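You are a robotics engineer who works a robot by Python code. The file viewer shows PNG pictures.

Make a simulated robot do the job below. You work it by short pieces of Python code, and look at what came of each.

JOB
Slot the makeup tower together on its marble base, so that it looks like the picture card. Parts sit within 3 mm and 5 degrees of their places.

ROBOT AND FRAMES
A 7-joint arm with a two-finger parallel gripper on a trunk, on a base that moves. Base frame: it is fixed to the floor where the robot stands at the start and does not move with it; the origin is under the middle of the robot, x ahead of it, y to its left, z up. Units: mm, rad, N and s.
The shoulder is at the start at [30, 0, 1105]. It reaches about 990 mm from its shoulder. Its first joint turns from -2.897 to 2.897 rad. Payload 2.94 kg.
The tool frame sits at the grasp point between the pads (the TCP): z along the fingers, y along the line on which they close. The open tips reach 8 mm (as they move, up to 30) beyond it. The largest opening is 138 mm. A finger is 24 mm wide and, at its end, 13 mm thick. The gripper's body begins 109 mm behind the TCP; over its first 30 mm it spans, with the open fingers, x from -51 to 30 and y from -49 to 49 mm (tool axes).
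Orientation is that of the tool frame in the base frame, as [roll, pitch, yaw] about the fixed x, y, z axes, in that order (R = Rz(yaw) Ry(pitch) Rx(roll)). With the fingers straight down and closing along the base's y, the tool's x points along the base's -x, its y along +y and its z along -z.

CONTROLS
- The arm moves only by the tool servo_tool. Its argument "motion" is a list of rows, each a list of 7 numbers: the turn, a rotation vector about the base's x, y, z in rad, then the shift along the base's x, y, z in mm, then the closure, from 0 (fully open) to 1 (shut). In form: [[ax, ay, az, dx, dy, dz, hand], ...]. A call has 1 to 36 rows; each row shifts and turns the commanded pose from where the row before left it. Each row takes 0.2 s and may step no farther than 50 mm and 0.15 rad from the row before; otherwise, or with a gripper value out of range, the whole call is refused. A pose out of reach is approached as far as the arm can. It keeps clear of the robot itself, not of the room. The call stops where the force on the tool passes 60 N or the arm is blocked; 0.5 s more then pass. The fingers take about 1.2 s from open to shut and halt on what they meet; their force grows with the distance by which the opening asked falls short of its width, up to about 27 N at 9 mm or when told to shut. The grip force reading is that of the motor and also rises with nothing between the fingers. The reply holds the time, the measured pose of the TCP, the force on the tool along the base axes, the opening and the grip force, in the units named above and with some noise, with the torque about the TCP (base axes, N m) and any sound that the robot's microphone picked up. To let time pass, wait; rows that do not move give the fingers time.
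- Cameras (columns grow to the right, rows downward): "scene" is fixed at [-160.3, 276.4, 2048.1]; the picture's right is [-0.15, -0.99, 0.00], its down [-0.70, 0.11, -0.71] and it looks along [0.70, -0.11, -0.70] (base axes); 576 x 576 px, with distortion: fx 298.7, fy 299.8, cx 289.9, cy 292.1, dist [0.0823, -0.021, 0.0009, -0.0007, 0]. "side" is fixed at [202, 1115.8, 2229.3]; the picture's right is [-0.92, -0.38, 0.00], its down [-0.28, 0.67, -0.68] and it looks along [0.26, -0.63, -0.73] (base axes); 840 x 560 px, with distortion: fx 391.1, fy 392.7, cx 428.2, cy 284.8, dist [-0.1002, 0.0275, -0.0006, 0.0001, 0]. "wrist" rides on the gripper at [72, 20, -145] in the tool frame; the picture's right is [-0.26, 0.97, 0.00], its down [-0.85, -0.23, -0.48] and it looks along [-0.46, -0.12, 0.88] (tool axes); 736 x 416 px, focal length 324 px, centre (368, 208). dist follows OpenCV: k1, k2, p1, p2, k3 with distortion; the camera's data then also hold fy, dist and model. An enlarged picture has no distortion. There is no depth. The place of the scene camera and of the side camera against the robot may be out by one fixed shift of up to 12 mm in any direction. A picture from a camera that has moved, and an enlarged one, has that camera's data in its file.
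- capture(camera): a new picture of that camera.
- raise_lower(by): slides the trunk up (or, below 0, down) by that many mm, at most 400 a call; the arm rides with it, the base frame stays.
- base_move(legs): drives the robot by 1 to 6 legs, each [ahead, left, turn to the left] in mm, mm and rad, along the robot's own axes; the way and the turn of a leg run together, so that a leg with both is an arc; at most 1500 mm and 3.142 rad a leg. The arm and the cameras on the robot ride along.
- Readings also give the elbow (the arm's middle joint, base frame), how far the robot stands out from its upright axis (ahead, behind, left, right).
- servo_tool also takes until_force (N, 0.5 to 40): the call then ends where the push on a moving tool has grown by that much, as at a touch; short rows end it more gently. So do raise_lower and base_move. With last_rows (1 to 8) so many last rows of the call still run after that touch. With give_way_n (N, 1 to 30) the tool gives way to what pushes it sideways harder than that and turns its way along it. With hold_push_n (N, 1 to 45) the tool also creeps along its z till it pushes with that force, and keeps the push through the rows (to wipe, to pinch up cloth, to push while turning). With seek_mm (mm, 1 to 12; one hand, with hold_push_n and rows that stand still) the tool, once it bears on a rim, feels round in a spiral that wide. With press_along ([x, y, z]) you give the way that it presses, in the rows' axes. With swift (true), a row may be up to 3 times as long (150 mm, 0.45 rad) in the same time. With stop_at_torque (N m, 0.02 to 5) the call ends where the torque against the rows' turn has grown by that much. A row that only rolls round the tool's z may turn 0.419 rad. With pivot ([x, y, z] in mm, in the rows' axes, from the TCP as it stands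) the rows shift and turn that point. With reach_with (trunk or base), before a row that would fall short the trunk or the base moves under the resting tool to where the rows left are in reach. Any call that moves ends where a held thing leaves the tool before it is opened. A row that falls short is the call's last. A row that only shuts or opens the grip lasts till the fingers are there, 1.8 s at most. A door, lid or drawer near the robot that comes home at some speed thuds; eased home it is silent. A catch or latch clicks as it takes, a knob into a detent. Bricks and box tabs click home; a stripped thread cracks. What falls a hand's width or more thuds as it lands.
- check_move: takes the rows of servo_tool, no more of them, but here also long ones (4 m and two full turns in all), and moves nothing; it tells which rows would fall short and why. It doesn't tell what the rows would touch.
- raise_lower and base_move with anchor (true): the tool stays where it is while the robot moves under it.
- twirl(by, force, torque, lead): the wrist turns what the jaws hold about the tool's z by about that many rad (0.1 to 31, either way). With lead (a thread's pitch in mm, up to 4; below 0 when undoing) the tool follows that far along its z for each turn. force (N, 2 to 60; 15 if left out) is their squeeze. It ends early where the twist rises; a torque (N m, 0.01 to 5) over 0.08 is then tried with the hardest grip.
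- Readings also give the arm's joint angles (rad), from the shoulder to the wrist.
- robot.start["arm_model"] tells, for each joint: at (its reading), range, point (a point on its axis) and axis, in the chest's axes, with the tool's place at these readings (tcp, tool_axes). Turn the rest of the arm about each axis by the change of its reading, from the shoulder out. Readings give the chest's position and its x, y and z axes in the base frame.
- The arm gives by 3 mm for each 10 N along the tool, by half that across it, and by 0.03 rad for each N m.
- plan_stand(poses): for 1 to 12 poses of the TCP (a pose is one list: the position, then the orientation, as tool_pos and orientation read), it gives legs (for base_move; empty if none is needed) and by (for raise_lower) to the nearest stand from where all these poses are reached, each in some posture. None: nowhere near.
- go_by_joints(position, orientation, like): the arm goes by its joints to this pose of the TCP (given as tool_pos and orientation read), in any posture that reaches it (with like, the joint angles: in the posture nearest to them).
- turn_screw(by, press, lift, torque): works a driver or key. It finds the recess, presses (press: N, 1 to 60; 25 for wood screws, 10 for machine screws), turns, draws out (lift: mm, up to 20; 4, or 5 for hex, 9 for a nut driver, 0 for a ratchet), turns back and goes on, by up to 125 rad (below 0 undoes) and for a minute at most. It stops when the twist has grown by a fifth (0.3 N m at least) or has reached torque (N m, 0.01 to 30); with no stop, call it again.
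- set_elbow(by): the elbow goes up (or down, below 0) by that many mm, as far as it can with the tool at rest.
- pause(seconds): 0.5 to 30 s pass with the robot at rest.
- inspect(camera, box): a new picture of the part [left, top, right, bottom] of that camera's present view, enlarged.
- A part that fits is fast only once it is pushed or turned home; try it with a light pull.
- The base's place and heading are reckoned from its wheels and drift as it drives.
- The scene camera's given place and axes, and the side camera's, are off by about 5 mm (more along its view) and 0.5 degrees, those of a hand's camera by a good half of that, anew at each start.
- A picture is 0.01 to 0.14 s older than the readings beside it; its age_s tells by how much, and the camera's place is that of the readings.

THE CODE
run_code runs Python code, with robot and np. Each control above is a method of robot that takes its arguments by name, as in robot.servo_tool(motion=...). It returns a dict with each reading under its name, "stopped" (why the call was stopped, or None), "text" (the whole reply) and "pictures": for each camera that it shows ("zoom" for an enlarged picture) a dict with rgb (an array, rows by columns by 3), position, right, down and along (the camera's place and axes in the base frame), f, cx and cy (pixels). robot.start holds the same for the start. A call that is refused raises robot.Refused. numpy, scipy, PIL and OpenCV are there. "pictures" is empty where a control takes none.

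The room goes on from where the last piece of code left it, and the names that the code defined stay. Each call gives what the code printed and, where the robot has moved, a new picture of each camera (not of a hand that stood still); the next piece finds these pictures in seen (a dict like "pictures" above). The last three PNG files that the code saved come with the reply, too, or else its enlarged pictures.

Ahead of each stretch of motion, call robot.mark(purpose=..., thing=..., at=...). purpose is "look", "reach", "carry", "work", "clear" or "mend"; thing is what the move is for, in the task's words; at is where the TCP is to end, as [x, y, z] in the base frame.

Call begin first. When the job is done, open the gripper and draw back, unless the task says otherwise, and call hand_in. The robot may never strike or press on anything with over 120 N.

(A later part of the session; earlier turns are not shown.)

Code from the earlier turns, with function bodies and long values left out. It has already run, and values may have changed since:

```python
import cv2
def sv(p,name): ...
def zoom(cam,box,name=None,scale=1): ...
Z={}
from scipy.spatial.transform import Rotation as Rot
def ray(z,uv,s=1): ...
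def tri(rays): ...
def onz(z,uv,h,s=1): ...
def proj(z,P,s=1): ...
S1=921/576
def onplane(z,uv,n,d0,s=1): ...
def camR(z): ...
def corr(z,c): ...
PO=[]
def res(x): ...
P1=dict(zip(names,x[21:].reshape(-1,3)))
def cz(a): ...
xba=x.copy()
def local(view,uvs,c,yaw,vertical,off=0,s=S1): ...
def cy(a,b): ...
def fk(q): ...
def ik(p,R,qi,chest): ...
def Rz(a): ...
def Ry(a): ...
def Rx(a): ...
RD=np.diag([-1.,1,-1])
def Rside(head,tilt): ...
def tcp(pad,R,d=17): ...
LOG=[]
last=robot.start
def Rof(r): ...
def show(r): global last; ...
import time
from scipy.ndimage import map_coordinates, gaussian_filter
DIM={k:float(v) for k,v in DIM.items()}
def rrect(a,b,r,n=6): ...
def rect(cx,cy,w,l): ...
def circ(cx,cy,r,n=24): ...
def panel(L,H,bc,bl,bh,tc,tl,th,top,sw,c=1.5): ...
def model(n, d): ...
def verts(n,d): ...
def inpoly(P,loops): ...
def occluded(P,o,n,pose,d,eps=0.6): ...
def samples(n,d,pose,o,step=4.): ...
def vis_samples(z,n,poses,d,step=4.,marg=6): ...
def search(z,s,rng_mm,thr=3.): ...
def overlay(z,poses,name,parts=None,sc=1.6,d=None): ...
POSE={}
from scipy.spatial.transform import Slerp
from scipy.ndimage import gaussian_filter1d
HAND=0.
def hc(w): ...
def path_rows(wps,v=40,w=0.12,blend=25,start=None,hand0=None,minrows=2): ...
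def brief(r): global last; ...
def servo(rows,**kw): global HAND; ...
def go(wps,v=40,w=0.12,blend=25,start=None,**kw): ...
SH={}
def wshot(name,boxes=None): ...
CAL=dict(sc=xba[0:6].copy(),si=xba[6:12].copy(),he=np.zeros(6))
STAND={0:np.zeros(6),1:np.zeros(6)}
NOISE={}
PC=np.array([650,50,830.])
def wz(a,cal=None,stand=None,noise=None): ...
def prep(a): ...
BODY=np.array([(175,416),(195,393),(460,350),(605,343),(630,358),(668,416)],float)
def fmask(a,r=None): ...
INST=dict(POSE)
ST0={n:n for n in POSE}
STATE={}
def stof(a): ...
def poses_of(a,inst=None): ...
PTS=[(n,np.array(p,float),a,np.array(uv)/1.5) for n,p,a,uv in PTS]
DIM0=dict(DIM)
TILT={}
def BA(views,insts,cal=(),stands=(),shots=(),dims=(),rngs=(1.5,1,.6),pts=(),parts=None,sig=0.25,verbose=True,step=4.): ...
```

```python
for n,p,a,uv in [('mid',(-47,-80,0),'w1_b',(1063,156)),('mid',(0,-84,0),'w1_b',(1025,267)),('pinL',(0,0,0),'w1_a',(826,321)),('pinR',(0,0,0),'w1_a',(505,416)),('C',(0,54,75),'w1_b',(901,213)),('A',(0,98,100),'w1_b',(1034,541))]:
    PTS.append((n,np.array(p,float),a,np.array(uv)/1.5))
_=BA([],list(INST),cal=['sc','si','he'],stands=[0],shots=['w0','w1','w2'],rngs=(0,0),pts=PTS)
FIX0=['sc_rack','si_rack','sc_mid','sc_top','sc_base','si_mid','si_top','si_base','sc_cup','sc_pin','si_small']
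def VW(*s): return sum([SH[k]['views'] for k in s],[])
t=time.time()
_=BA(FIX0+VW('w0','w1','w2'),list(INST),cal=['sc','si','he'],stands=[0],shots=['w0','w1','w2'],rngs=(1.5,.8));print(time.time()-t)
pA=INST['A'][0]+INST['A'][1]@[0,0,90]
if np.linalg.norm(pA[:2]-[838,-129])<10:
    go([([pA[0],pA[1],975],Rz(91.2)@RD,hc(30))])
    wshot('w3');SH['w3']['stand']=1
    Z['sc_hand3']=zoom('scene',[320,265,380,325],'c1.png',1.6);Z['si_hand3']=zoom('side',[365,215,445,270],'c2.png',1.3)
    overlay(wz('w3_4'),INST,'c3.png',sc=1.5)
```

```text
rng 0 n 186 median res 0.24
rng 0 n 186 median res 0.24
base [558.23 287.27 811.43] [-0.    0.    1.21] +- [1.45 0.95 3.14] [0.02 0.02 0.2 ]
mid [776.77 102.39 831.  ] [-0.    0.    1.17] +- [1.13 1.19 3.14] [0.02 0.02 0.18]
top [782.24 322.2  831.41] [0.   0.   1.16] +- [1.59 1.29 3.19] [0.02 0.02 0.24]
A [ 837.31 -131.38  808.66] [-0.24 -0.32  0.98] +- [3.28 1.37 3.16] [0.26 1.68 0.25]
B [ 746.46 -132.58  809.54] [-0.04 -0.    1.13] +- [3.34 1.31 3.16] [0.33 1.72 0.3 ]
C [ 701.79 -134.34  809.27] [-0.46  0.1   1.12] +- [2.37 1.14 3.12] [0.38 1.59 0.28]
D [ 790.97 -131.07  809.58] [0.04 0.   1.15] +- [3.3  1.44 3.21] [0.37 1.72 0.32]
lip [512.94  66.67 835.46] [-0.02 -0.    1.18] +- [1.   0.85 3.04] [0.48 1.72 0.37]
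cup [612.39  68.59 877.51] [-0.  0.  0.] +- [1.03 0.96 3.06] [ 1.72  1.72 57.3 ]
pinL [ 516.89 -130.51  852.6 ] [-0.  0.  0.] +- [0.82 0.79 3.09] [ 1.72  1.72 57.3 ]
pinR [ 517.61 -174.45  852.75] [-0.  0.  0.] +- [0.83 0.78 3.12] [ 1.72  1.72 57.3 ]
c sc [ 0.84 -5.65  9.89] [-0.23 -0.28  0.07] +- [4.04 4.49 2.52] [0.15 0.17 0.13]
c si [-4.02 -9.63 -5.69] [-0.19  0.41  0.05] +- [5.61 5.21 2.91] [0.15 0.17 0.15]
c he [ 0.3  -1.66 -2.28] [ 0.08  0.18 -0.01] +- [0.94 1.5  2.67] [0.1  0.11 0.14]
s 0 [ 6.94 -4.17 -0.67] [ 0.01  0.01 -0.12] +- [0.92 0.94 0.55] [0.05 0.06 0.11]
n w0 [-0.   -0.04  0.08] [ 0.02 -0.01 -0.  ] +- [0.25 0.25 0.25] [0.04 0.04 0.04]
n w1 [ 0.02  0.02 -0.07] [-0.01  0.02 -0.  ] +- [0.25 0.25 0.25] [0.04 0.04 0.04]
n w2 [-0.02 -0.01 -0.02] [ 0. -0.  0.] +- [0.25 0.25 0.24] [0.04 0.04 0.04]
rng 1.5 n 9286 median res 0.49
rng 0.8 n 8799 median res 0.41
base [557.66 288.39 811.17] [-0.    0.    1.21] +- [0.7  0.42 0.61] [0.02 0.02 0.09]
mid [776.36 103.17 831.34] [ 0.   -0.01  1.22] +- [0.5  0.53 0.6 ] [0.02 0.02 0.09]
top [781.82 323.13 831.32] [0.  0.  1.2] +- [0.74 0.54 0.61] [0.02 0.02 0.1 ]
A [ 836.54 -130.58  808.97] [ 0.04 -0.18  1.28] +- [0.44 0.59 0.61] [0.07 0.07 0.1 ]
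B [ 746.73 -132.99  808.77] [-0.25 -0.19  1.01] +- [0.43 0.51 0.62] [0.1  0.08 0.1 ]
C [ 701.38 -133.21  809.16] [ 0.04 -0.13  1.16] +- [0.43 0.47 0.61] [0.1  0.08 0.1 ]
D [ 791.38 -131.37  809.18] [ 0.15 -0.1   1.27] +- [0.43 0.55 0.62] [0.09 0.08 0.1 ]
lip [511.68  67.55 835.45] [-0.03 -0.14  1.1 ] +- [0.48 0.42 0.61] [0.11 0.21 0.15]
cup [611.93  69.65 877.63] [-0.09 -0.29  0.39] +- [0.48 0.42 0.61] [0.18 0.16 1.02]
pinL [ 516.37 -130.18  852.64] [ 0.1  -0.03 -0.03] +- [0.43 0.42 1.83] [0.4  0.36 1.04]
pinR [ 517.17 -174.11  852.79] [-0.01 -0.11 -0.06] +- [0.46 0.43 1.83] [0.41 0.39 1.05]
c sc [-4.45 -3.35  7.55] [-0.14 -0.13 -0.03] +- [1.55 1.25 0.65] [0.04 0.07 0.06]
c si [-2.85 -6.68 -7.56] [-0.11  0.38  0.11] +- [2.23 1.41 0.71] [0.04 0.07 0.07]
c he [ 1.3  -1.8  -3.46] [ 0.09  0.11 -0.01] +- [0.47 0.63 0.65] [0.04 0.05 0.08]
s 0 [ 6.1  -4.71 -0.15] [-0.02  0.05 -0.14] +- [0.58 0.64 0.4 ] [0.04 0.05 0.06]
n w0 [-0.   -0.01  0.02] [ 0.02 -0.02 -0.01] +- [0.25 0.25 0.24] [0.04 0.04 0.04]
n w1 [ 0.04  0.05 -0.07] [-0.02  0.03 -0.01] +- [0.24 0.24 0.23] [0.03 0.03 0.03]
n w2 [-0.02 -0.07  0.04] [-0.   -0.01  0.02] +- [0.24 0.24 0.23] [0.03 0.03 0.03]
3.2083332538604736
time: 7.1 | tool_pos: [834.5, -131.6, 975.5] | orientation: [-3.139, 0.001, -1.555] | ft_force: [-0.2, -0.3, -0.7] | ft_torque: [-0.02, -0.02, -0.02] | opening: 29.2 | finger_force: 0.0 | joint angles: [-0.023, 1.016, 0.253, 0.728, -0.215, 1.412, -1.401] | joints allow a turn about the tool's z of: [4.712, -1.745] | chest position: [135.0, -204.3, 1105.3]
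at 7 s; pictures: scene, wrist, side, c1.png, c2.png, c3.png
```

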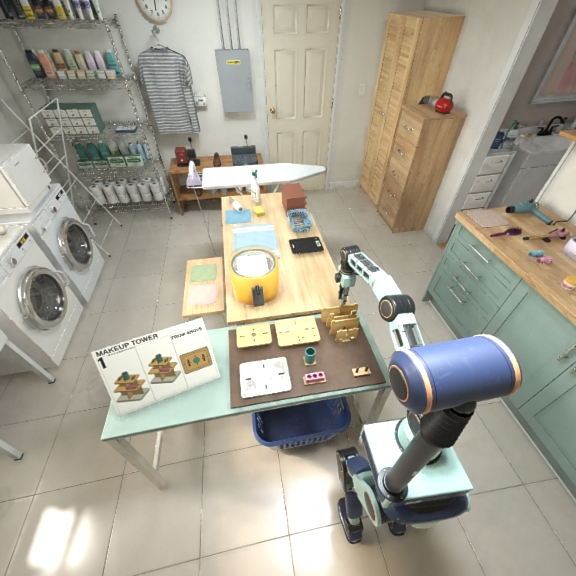

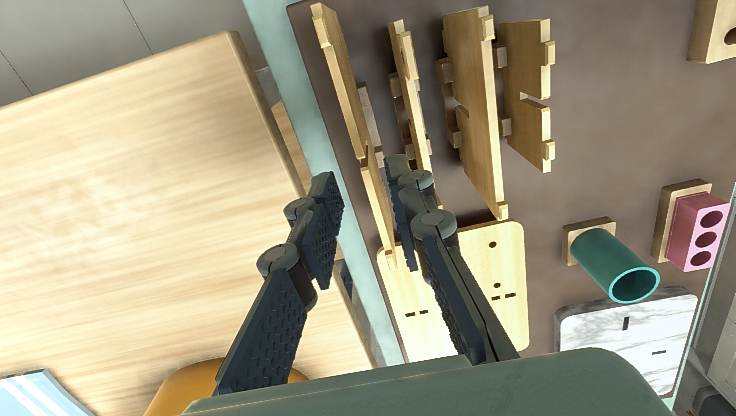

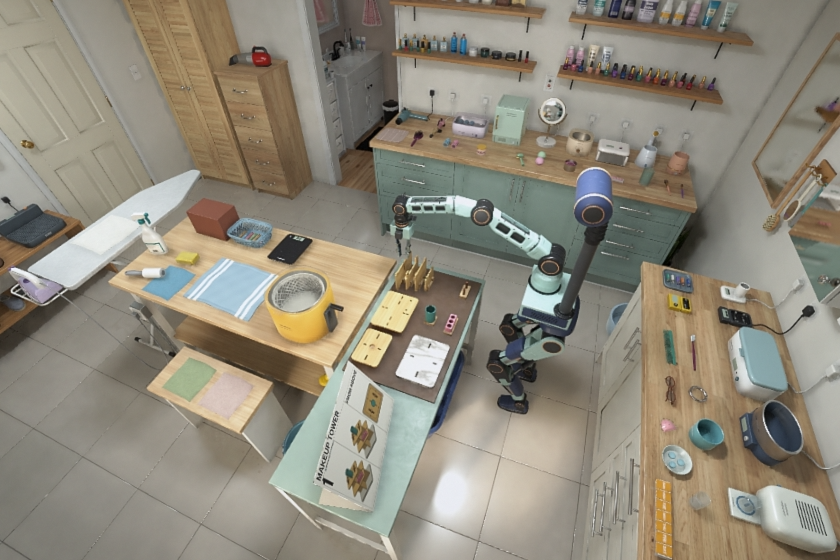

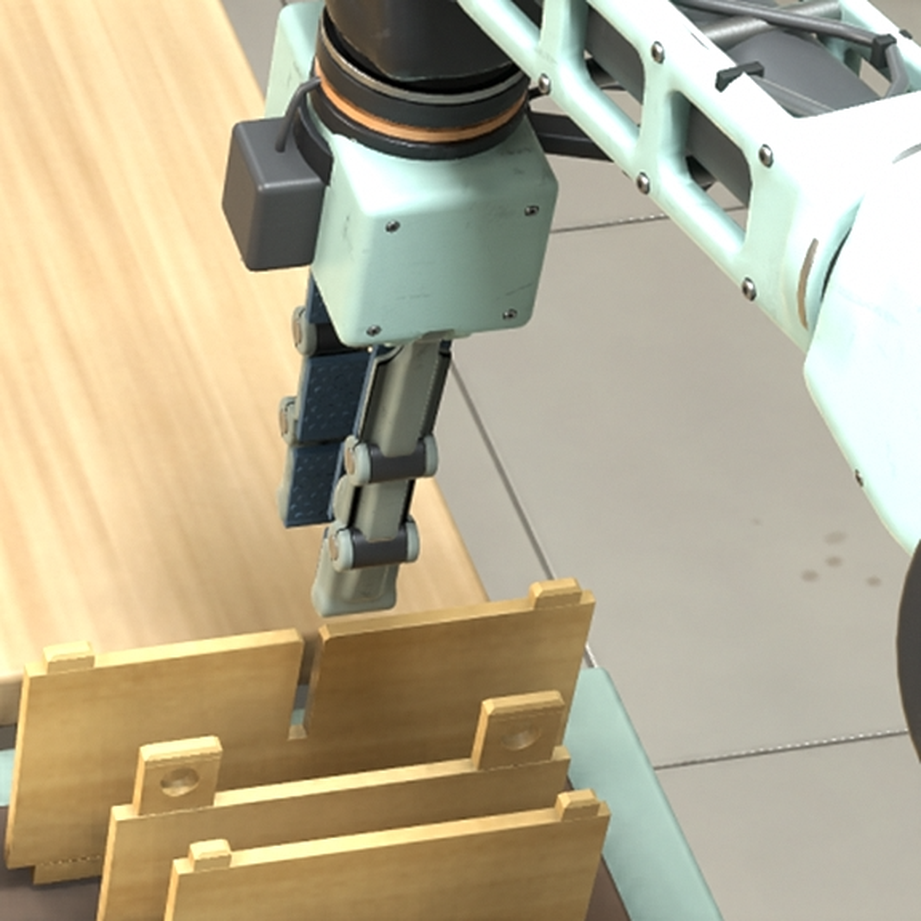

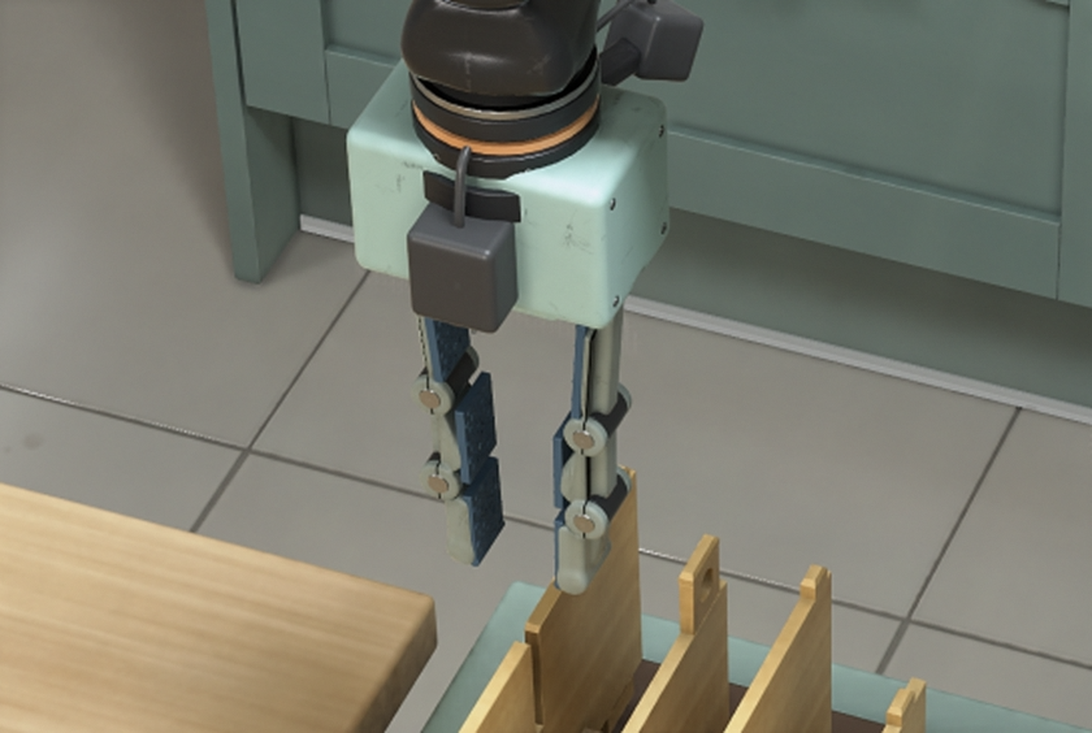

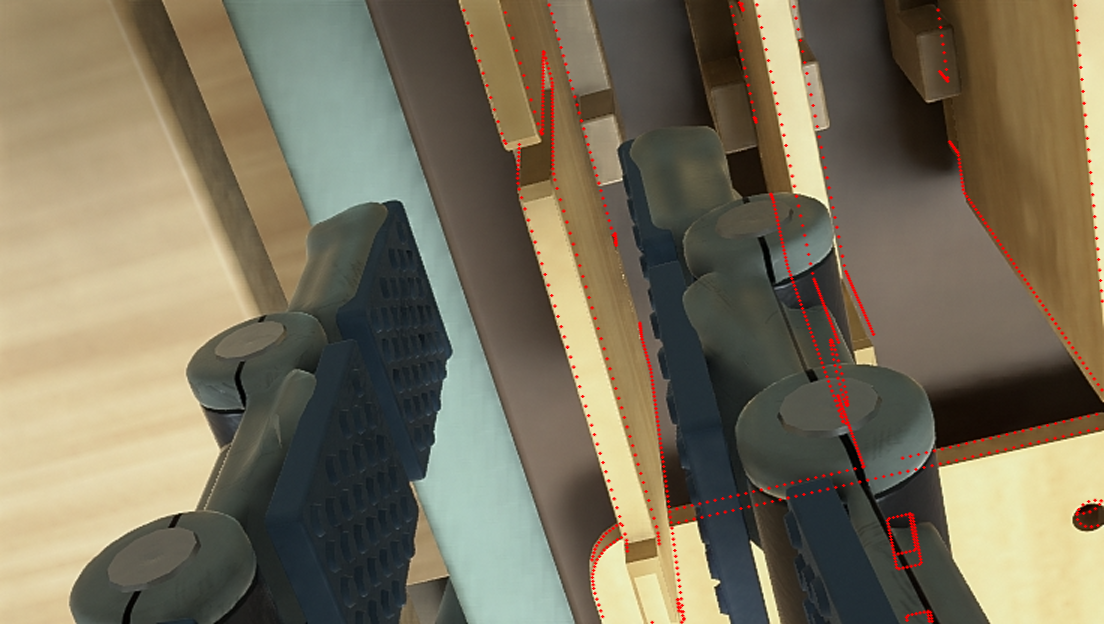

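```python
DIMS=[k for k in DIM if k not in('Ab','At','Cb','Dt','pL')]
_=BA(FIX0+VW('w0','w1','w2','w3'),list(INST),cal=['sc','si','he'],stands=[0],shots=['w0','w1','w2','w3'],rngs=(2,1.2),verbose=False)
_=BA(FIX0+VW('w0','w1','w2','w3'),list(INST),cal=['sc','si','he'],stands=[0],shots=['w0','w1','w2','w3'],dims=DIMS,rngs=(1,.7))
print()
for s in SH:
    r=SH[s]['r'];z=Z[SH[s]['views'][-1]];print(s,Rof(r).T@(z['position']-r['tool_pos']),Rot.from_matrix(Rof(r).T@camR(z)).as_rotvec()*1000, Z[SH[s]['views'][0]]['position']-z['position'])
print(last['pictures'].keys(), last['pictures']['wrist']['position'] if 'wrist' in last['pictures'] else '',Z['w3_0']['position'])
r=SH['w3']['r'];Rt=Rof(r);pt=np.array(r['tool_pos'])
def tl(p): return Rt.T@(p-pt)
for nm,o in {'padtip -y -x':[('w3_4',(452,355),1.5),('sc_hand3',(286,526),S1),('si_hand3',(476,565),1.3)],
 'j1 +y -x':[('sc_hand3',(333,549),S1),('si_hand3',(585,523),1.3)],'j1 -y -x':[('sc_hand3',(283,420),S1),('si_hand3',(438,484),1.3)],
 'j2 +y -x':[('sc_hand3',(349,461),S1),('si_hand3',(583,439),1.3)],'j2 -y -x':[('sc_hand3',(297,331),S1),('si_hand3',(429,398),1.3)],
 'padtip -y +x':[('w3_4',(401,201),1.5),('si_hand3',(505,523),1.3)]}.items():
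    p,e=tri([ray(wz(a),uv,s) for a,uv,s in o]);print(nm,tl(p),round(e,2))
for uv in [(250,340),(755,217),(153,560),(829,404)]:
    print(tl(onplane(wz('w3_4'),uv,Rt[:,0],Rt[:,0]@pt+15,1.5)))
overlay(wz('w3_1'),INST,'c1.png',sc=1.5);overlay(wz('w3_2'),INST,'c2.png',sc=1.5)
```

```text
rng 1 n 10448 median res 0.24
rng 0.7 n 10850 median res 0.21
base [555.91 289.69 810.58] [ 0.   -0.    1.35] +- [0.62 0.38 0.61] [0.02 0.02 0.09]
mid [775.27 104.91 830.81] [-0.01 -0.    1.35] +- [0.42 0.46 0.6 ] [0.02 0.02 0.09]
top [780.14 325.05 830.7 ] [0.   0.   1.35] +- [0.68 0.5  0.61] [0.02 0.02 0.09]
A [ 835.71 -128.77  809.13] [-0.01  0.04  1.36] +- [0.36 0.52 0.62] [0.06 0.05 0.09]
B [ 745.75 -130.92  809.24] [-0.02 -0.01  1.34] +- [0.34 0.43 0.61] [0.06 0.05 0.09]
C [ 700.77 -131.99  809.13] [-0.04 -0.    1.36] +- [0.33 0.39 0.61] [0.08 0.06 0.09]
D [ 790.78 -129.88  809.19] [-0.02 -0.01  1.35] +- [0.35 0.47 0.61] [0.08 0.06 0.1 ]
lip [511.14  68.57 834.78] [-0.02  0.06  1.35] +- [0.37 0.34 0.6 ] [0.08 0.13 0.11]
cup [611.04  70.99 876.87] [ 0.08  0.02 -0.75] +- [0.37 0.34 0.6 ] [0.11 0.09 1.  ]
pinL [ 515.83 -129.38  852.63] [-0.16  0.    0.06] +- [0.33 0.35 1.83] [0.34 0.33 1.04]
pinR [ 516.8  -173.43  852.78] [ 0.11 -0.06 -0.13] +- [0.37 0.35 1.83] [0.37 0.36 1.05]
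c sc [-4.38 -1.51  5.65] [-0.11 -0.2  -0.16] +- [1.44 1.19 0.97] [0.04 0.07 0.06]
c si [-1.05 -2.53 -9.67] [-0.03  0.33 -0.02] +- [2.13 1.26 1.2 ] [0.04 0.07 0.07]
c he [ 1.97 -1.62 -3.12] [ 0.07  0.21 -0.19] +- [0.37 0.55 0.64] [0.03 0.05 0.08]
s 0 [ 4.95 -5.5  -0.07] [-0.    0.05 -0.14] +- [0.57 0.61 0.38] [0.04 0.04 0.05]
n w0 [-0.   -0.    0.01] [ 0.02 -0.01 -0.  ] +- [0.25 0.25 0.24] [0.04 0.04 0.04]
n w1 [-0.06 -0.02 -0.08] [-0.    0.01 -0.01] +- [0.24 0.24 0.23] [0.03 0.03 0.03]
n w2 [0.14 0.1  0.31] [ 0.   -0.03  0.05] +- [0.19 0.19 0.18] [0.03 0.03 0.03]
n w3 [-0.04 -0.11 -0.25] [-0.02  0.04 -0.05] +- [0.21 0.21 0.19] [0.03 0.03 0.03]
t 5.89; sw 6.54; bL 109.98; bW 84.97; bT 17.44; bR 15.17; b1 75.0; b1l 26.51; b2 52.0; b2l 18.67; mL 105.16; mW 80.05; mT 7.93; mR 15.15; m1 84.0; m1l 16.44; m2 50.01; m2l 20.52; m3 61.0; m3l 12.49; m4 44.02; m4l 10.5; mhx -46.98; mh1 -20.05; mh2 -80.03; mhr 4.23; tL 84.97; tW 62.02; tR 14.88; t1 58.04; t1l 26.05; t2 34.01; t2l 14.47; thr 12.29; AL 97.82; AH 99.42; BL 71.82; CL 53.91; CH 74.51; DL 77.81; Dh 14.92; Dr 6.39; lL 41.98; lW 14.97; lH 27.29; lp 25.99; lr 10.44; cR 23.51; cr 20.37; cH 69.01; pR 5.92; 
w2 [  73.09   21.35 -144.89] [-347.75 -455.87 1792.64] [0. 0. 0.]
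w0 [  72.37   21.47 -144.79] [-349.28 -453.44 1791.24] [0. 0. 0.]
w1 [  72.53   21.53 -145.26] [-346.25 -455.02 1794.86] [0. 0. 0.]
w3 [  71.54   20.06 -143.92] [-347.77 -455.3  1792.86] [0. 0. 0.]
dict_keys([])  [ 815.2 -203.6 1119.3]
padtip -y -x [-12.76 -15.09  27.96] 0.56
j1 +y -x [-13.99  29.43  -8.28] 0.43
j1 -y -x [-14.15 -28.22  -8.53] 0.11
j2 +y -x [-14.2   30.04 -48.61] 0.3
j2 -y -x [-13.71 -29.52 -48.02] 0.28
padtip -y +x [ 11.37 -14.63  27.63] 0.22
[ 15.   -26.29 -13.  ]
[ 15.    28.86 -12.83]
[ 15.   -27.03 -51.99]
[ 15.    29.71 -51.32]
at 7 s; pictures: c1.png, c2.png
```

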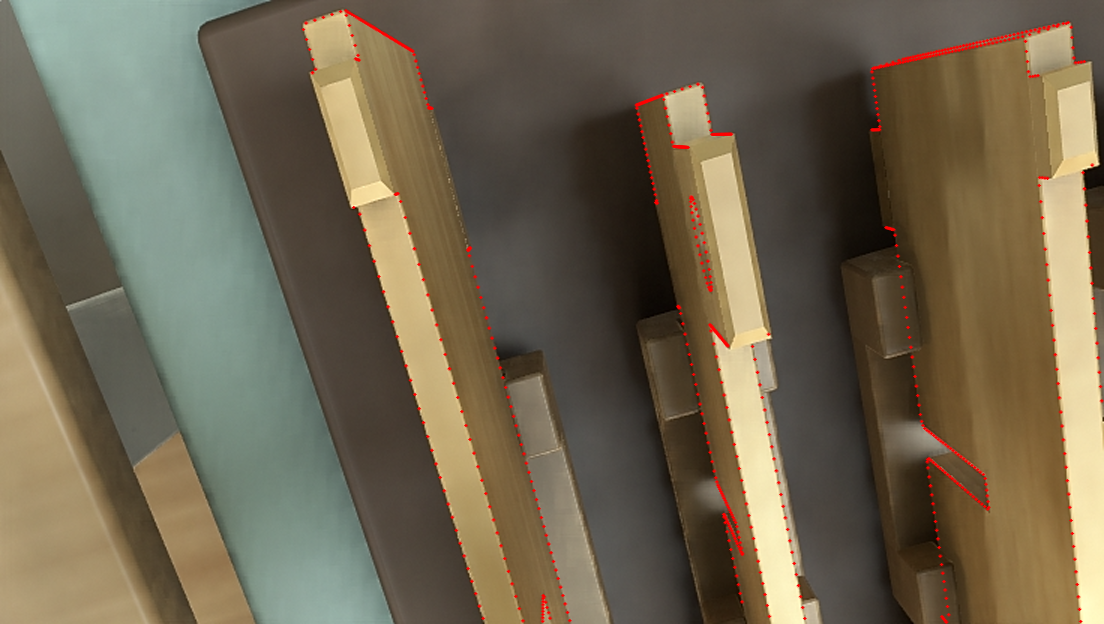

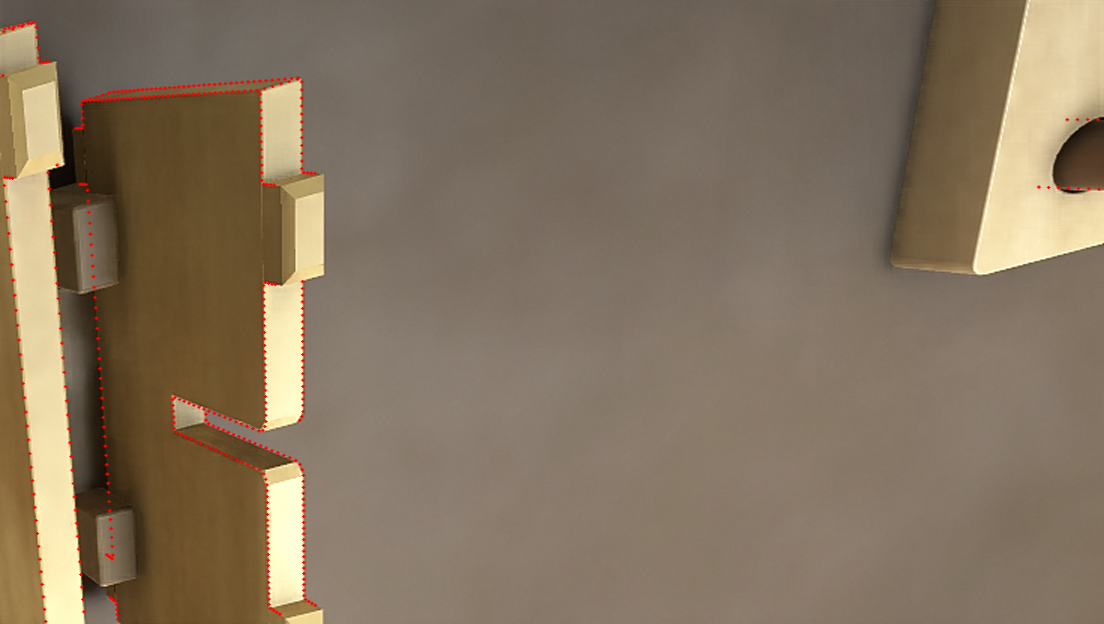

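```python
DIM.update(t=5.95,mT=8.,bT=18.,BL=72.,Dh=15.,At=8.,Cb=8.,Dt=30.);DIM0=dict(DIM)
TCp=np.array([72.2,20.5,-144.8]);TCR=Rot.from_rotvec(np.array([-347.76,-454.9,1792.9])/1000).as_matrix()
def toolof(z):
    R=camR(z)@TCR.T;return np.array(z['position'])-R@TCp,R
def cur(): return toolof(robot.capture(camera='wrist')['pictures']['wrist'])
def eul(R): return Rot.from_matrix(R).as_euler('xyz',degrees=True)
def go(wps,v=40,w=0.12,blend=25,start=None,tail=[],**kw):
    r=servo(path_rows(wps,v,w,blend,start or cur())+tail,**kw);c=cur()
    Rw=[w_[1] for w_ in wps if w_[1] is not None]
    print('   cam-tool',c[0],'err',c[0]-wps[-1][0],np.degrees(Rot.from_matrix(c[1]@Rw[-1].T).as_rotvec()) if Rw else '');return r
def still(h,n=1): return [[0,0,0,0,0,0,float(h)]]*n
YAW=1.35;RP=Rz(90+YAW)@RD
g=INST['A'][0]+[0,0,93]
robot.mark(purpose='reach',thing='long lower panel',at=list(g))
go([(g,RP)],v=25)
```

```text
time: 8.7 | tool_pos: [834.4, -128.2, 900.9] | orientation: [-3.138, 0.002, -1.547] | ft_force: [0.2, 0.8, 0.1] | ft_torque: [0.0, 0.0, 0.01] | opening: 29.2 | finger_force: 0.0 | joint angles: [-0.017, 1.075, 0.246, 0.822, -0.225, 1.264, -1.395] | joints allow a turn about the tool's z of: [4.712, -1.745] | chest position: [135.1, -204.3, 1105.3]
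   cam-tool [ 834.27 -128.55  902.33] err [-1.44  0.23  0.21] [ 0.15 -0.12  0.03]
at 9 s; pictures: scene, wrist, side
```

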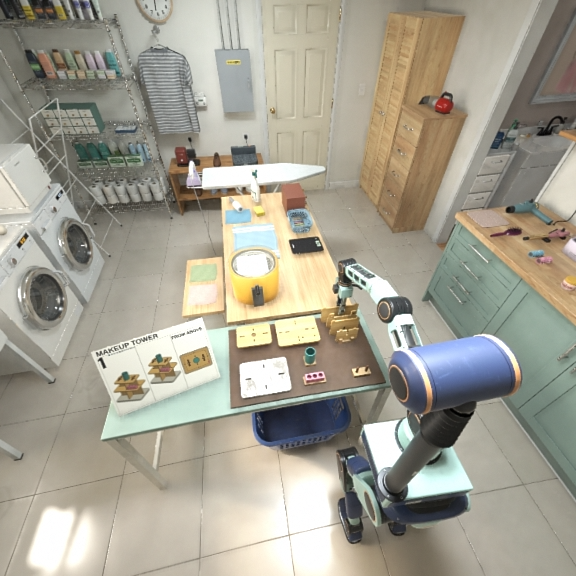

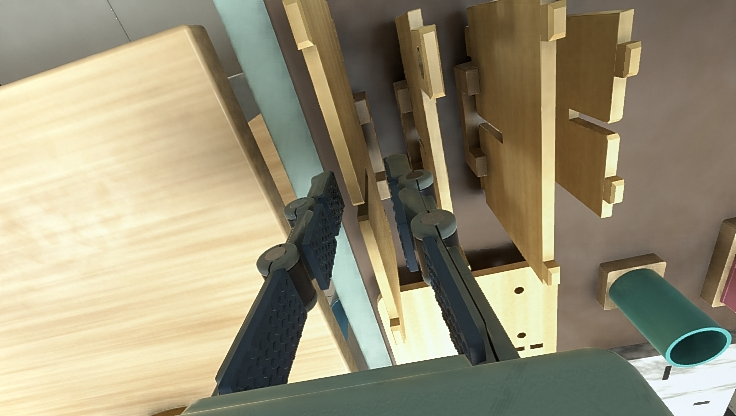

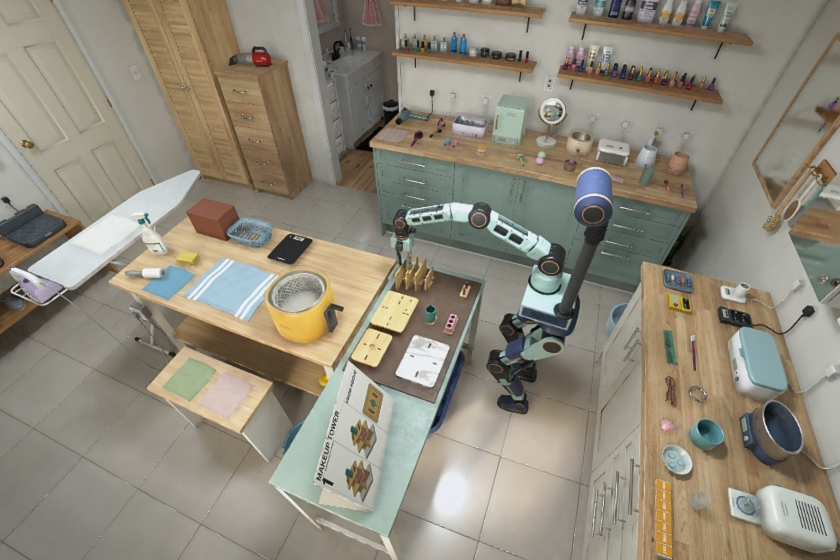

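```python
CURSTAND=1;ST=dict(ST0)
def wshot(name,boxes=None):
    boxes=boxes or [[x,y,x+256,y+144] for y in (0,125,250) for x in (0,240,480)]
    SH[name]=dict(r=LOG[-1],views=[],stand=CURSTAND);STATE[name]=dict(ST)
    for i,b in enumerate(boxes):
        a=f'{name}_{i}';Z[a]=zoom('wrist',b);SH[name]['views'].append(a);prep(a)
    SH[name]['tool']=toolof(Z[a])
wshot('w4')
_=BA(VW('w4'),[],shots=['w4'],rngs=(1.5,.8))
servo([[0,0,0,1.2,0,0,hc(20)],[0,0,0,0,0,0,1.]]);print(cur()[0])
```

```text
rng 1.5 n 1063 median res 0.82
rng 0.8 n 1083 median res 0.28
n w4 [-1.46  0.07 -0.29] [ 0.03  0.05 -0.03] +- [0.06 0.09 0.07] [0.02 0.01 0.01]
time: 9.6 | tool_pos: [835.9, -130.1, 902.1] | orientation: [-3.138, 0.002, -1.547] | ft_force: [-0.3, 0.2, -0.6] | ft_torque: [-0.01, 0.01, 0.02] | opening: 5.9 | finger_force: 26.8 | joint angles: [-0.019, 1.079, 0.246, 0.815, -0.225, 1.267, -1.396] | joints allow a turn about the tool's z of: [4.712, -1.745] | chest position: [135.0, -204.3, 1105.3]
[ 835.84 -128.79  902.81]
at 10 s; pictures: scene, wrist, side, 084_zoom.png, 085_zoom.png, 086_zoom.png
```

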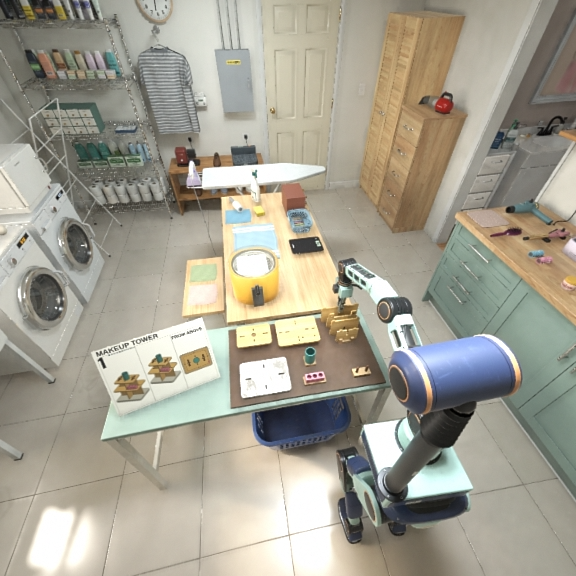

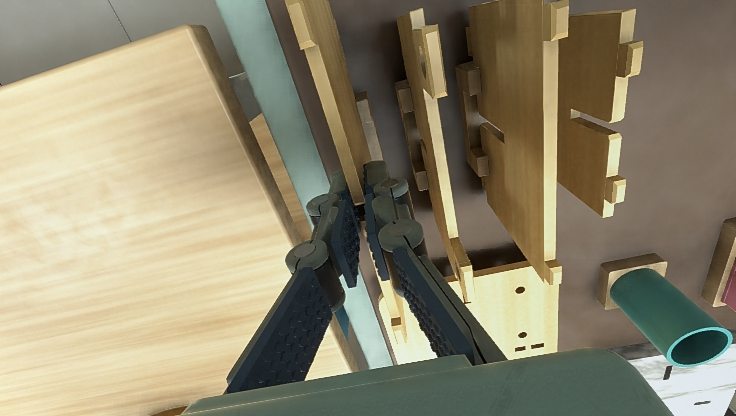

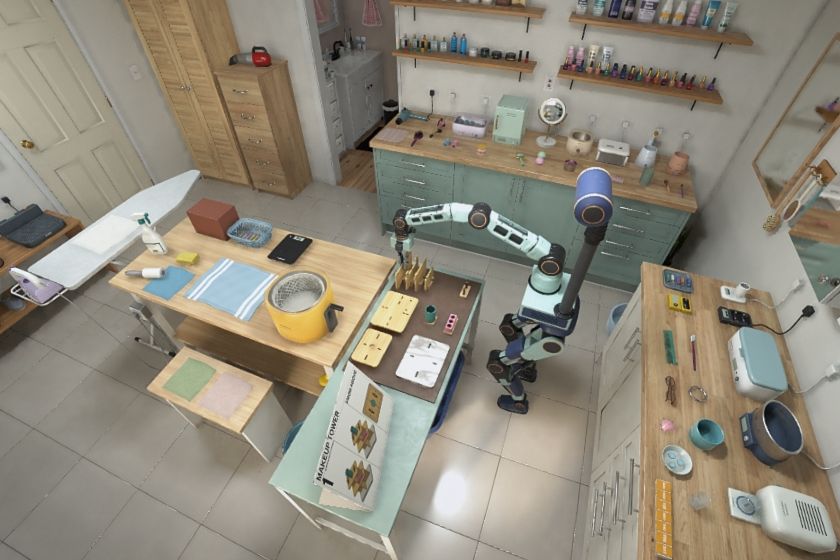

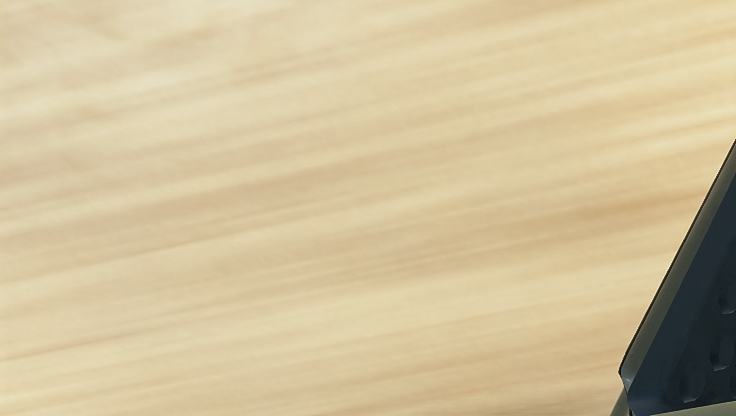

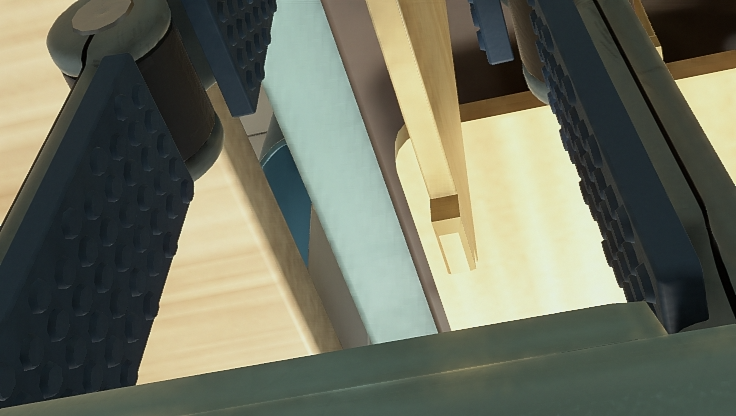

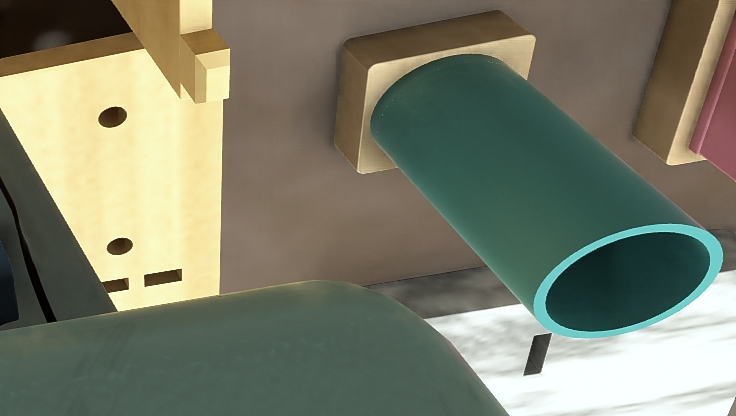

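```python
import inspect as _i
CMD=[g+[1.2,0,0],RP.copy()]
def servo(rows,**kw):
    global HAND
    for i in range(0,len(rows),36):
        rr=[list(map(float,x)) for x in rows[i:i+36]]
        r=brief(robot.servo_tool(motion=rr,**kw));HAND=rr[-1][6]
        if r['stopped'] or 'hold_push_n' in kw or 'give_way_n' in kw:
            c=cur();CMD[0]=(c[0]+np.array(r['tool_pos']))/2;CMD[1]=c[1]
            if r['stopped']: print('STOPPED',r['stopped']);break
        else:
            for x in rr: CMD[0]=CMD[0]+x[3:6];CMD[1]=Rot.from_rotvec(x[:3]).as_matrix()@CMD[1]
    c=cur();print('   cmd',CMD[0],'cam-cmd',c[0]-CMD[0],'read-cmd',np.array(r['tool_pos'])-CMD[0],np.degrees(Rot.from_matrix(c[1]@CMD[1].T).as_rotvec()))
    return r
def go(wps,v=40,w=0.12,blend=25,tail=[],**kw): return servo(path_rows(wps,v,w,blend,tuple(CMD))+tail,**kw)
def grab(n):
    global HELD
    p,R=INST[ST[n]];HELD=(n,CMD[1].T@(p-CMD[0]),CMD[1].T@R)
def tool_for(p,R):
    Rt=R@HELD[2].T;return np.array(p)-Rt@HELD[1],Rt
def newinst(n,tag,pose=None):
    k=f'{n}#{tag}';ST[n]=k;INST[k]=pose or (CMD[0]+CMD[1]@HELD[1],CMD[1]@HELD[2]);TILT[k]=10.;return k
def fshot(name,P,half):
    out=[]
    for cam,pre,asp in (('scene','sc',1),('side','si',1.49)):
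        z0=robot.start['pictures'][cam];z=corr(z0,CAL[pre]);q=camR(z).T@(np.array(P,float)-z['position'])
        K=np.array([[z0['f'],0,z0['cx']],[0,z0['fy'],z0['cy']],[0,0,1.]])
        uv=cv2.projectPoints(q[None],np.zeros(3),np.zeros(3),K,np.array(z0['dist'],float))[0].ravel();h=half*z0['f']/q[2]
        a=f'{pre}_{name}';Z[a]=zoom(cam,[int(round(v)) for v in (uv[0]-h*asp,uv[1]-h,uv[0]+h*asp,uv[1]+h)]);STATE[a]=dict(ST);prep(a);fmask(a,LOG[-1]);out.append(a)
    return out
grab('A');HELD=('A',HELD[1]*[1,0,1],HELD[2])
pb,Rb=INST['base'];pT,RT=tool_for(pb,Rb);print(pT)
robot.mark(purpose='carry',thing='long lower panel',at=list(pT))
go([(CMD[0]+[-.8,0,70],RP),([826,70,995],RP),(pT+[10,-8,55],RT),(pT+[0,0,22],RT)],v=36,blend=22)
k=newinst('A',1);wshot('w5');fv=fshot('a1',pb+[0,0,40],125)
overlay(wz(fv[0]),poses_of(fv[0]),'c1.png');overlay(wz(fv[1]),poses_of(fv[1]),'c2.png',sc=1.3);overlay(wz('w5_1'),poses_of('w5'),'c3.png',sc=1.5)
```

```text
[555.85 289.64 903.58]
time: 11.7 | tool_pos: [828.2, 8.7, 986.8] | orientation: [3.138, -0.001, -1.549] | ft_force: [-0.6, 0.7, -0.7] | ft_torque: [0.01, -0.01, -0.03] | opening: 5.9 | finger_force: 26.4 | joint angles: [-0.279, 1.258, 0.326, 0.206, -0.312, 1.689, -1.253] | out of reach, approached as far as the arm can: row 8 (row 8: the arm is stretched; short by 32.0 mm and 0.0 rad) | joints allow a turn about the tool's z of: [4.189, -1.745] | chest position: [134.0, -203.5, 1106.6]
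   cmd [555.85 289.64 925.58] cam-cmd [ 271.82 -282.16   62.2 ] read-cmd [ 272.35 -280.94   61.22] [-0.21  0.27  0.04]
at 12 s; pictures: scene, wrist, side, c1.png, c2.png, c3.png
```

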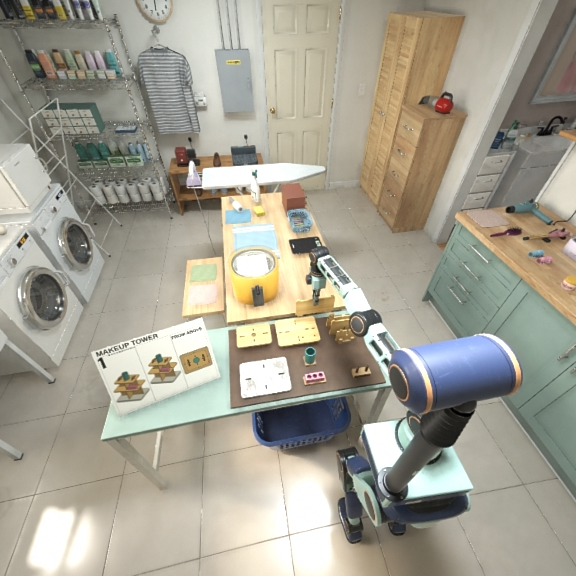

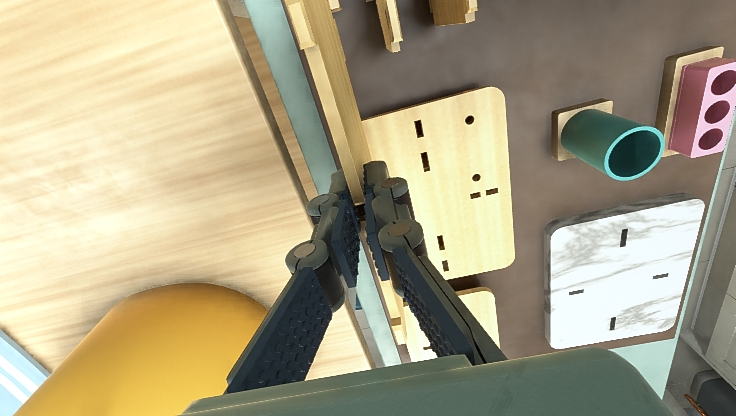

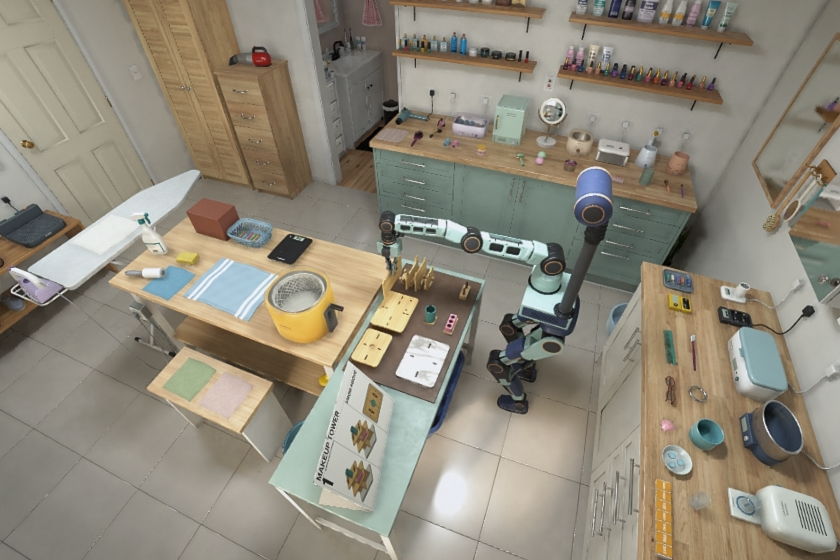

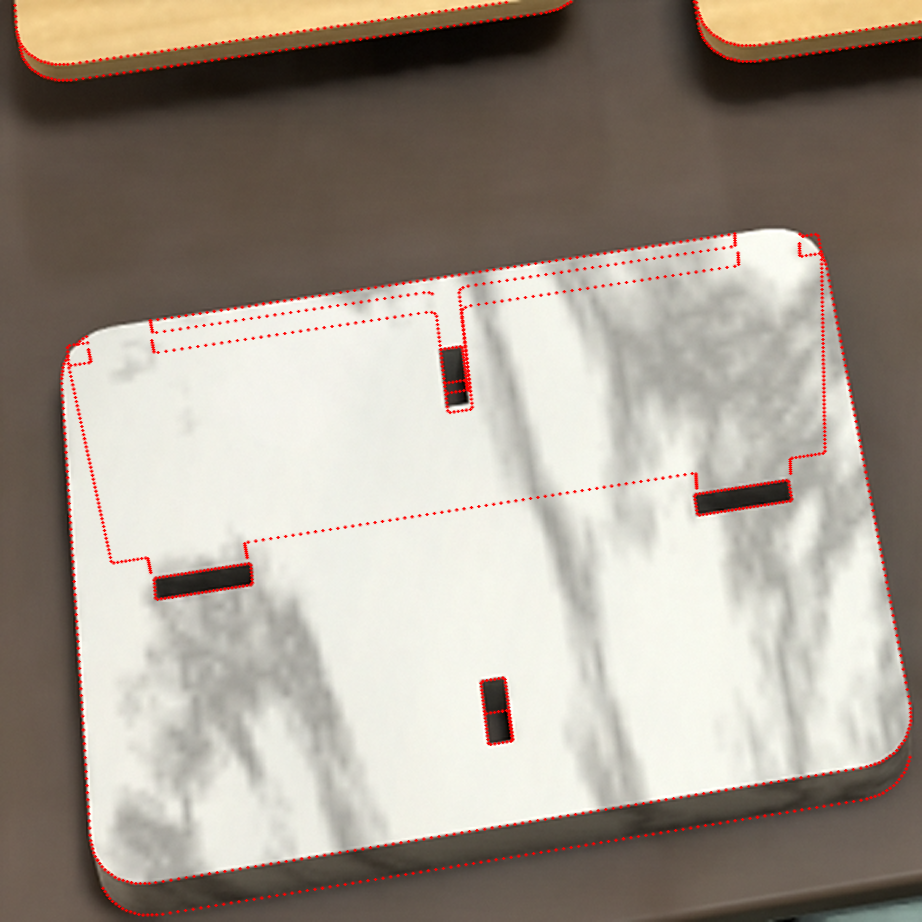

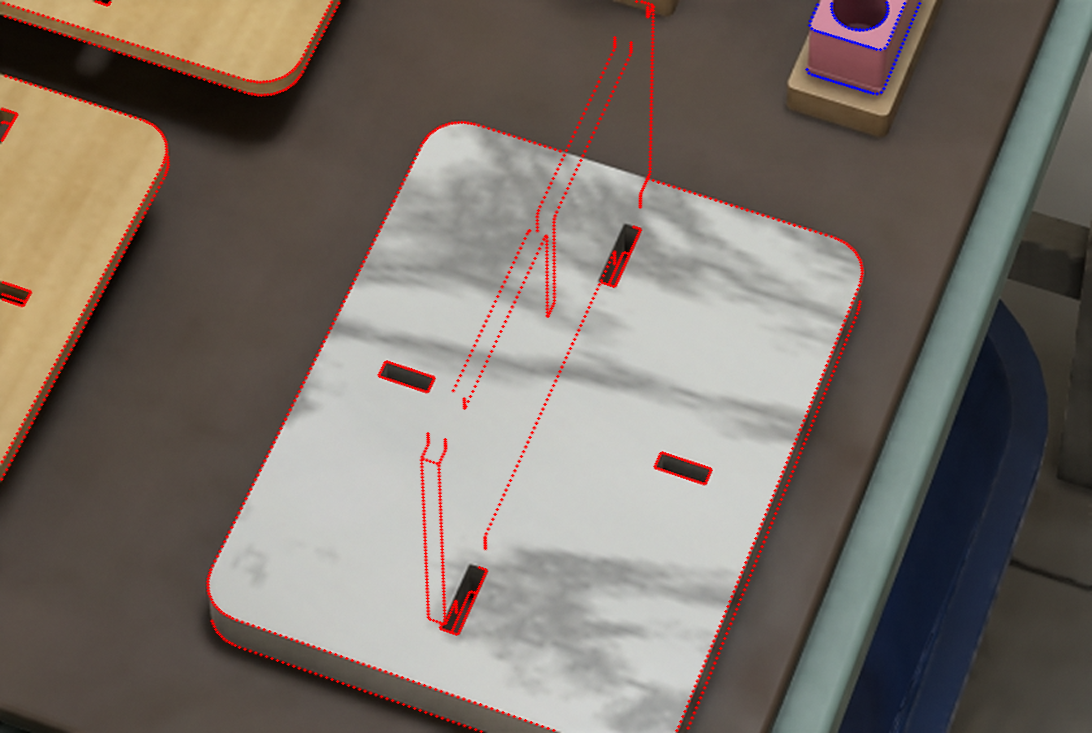

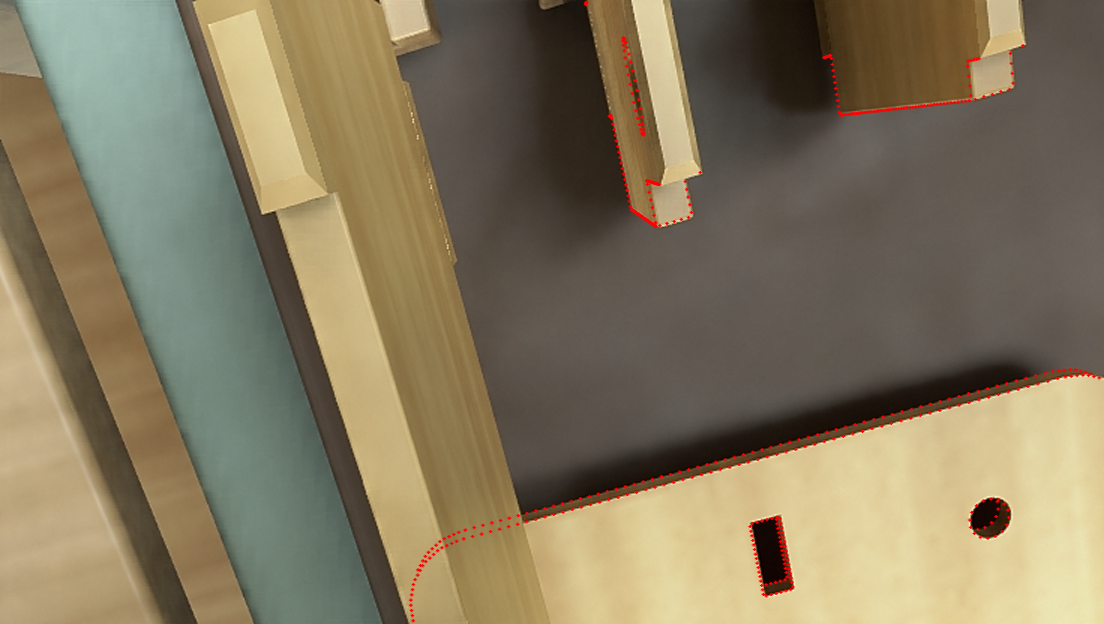

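```python
def resync():
    c=cur();CMD[0]=(c[0]+np.array(last['tool_pos']))/2;CMD[1]=c[1]
def servo(rows,check=True,**kw):
    global HAND
    for i in range(0,len(rows),36):
        rr=[list(map(float,x)) for x in rows[i:i+36]]
        if check:
            t=robot.check_move(motion=rr)['text']
            if not t.startswith('every row is in reach'): raise RuntimeError(t)
        r=brief(robot.servo_tool(motion=rr,**kw));HAND=rr[-1][6]
        bad=r['stopped'] or 'out of reach' in r['text']
        if bad or 'hold_push_n' in kw or 'give_way_n' in kw:
            resync()
            if bad: print('STOPPED',r['stopped']);break
        else:
            for x in rr: CMD[0]=CMD[0]+x[3:6];CMD[1]=Rot.from_rotvec(x[:3]).as_matrix()@CMD[1]
    c=cur();print('   cmd',CMD[0],'cam-cmd',c[0]-CMD[0],'read-cmd',np.array(r['tool_pos'])-CMD[0],np.degrees(Rot.from_matrix(c[1]@CMD[1].T).as_rotvec()))
    return r
resync();newinst('A',1)
go([([785,95,992],RT),(pT+[10,-8,60],RT),(pT+[0,0,22],RT)],v=36,blend=22)
k=newinst('A',2);wshot('w6');fv=fshot('a2',pb+[0,0,50],125)
overlay(wz(fv[0]),poses_of(fv[0]),'c1.png');overlay(wz(fv[1]),poses_of(fv[1]),'c2.png',sc=1.3);overlay(wz('w6_1'),poses_of('w6'),'c3.png',sc=1.5)
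```

```text
time: 15.2 | tool_pos: [556.1, 286.8, 926.4] | orientation: [3.141, 0.004, -1.546] | ft_force: [-0.1, 0.2, -0.5] | ft_torque: [-0.01, 0.01, 0.01] | opening: 5.9 | finger_force: 26.3 | joint angles: [-0.756, 0.874, 0.271, 1.147, -0.225, 1.143, -0.574] | joints allow a turn about the tool's z of: [4.014, -2.793] | chest position: [133.8, -203.7, 1105.2]
   cmd [555.85 289.64 925.58] cam-cmd [-0.34 -1.68  0.14] read-cmd [ 0.25 -2.84  0.82] [ 0.29 -0.05  0.1 ]
at 15 s; pictures: scene, wrist, side, c1.png, c2.png, c3.png
```

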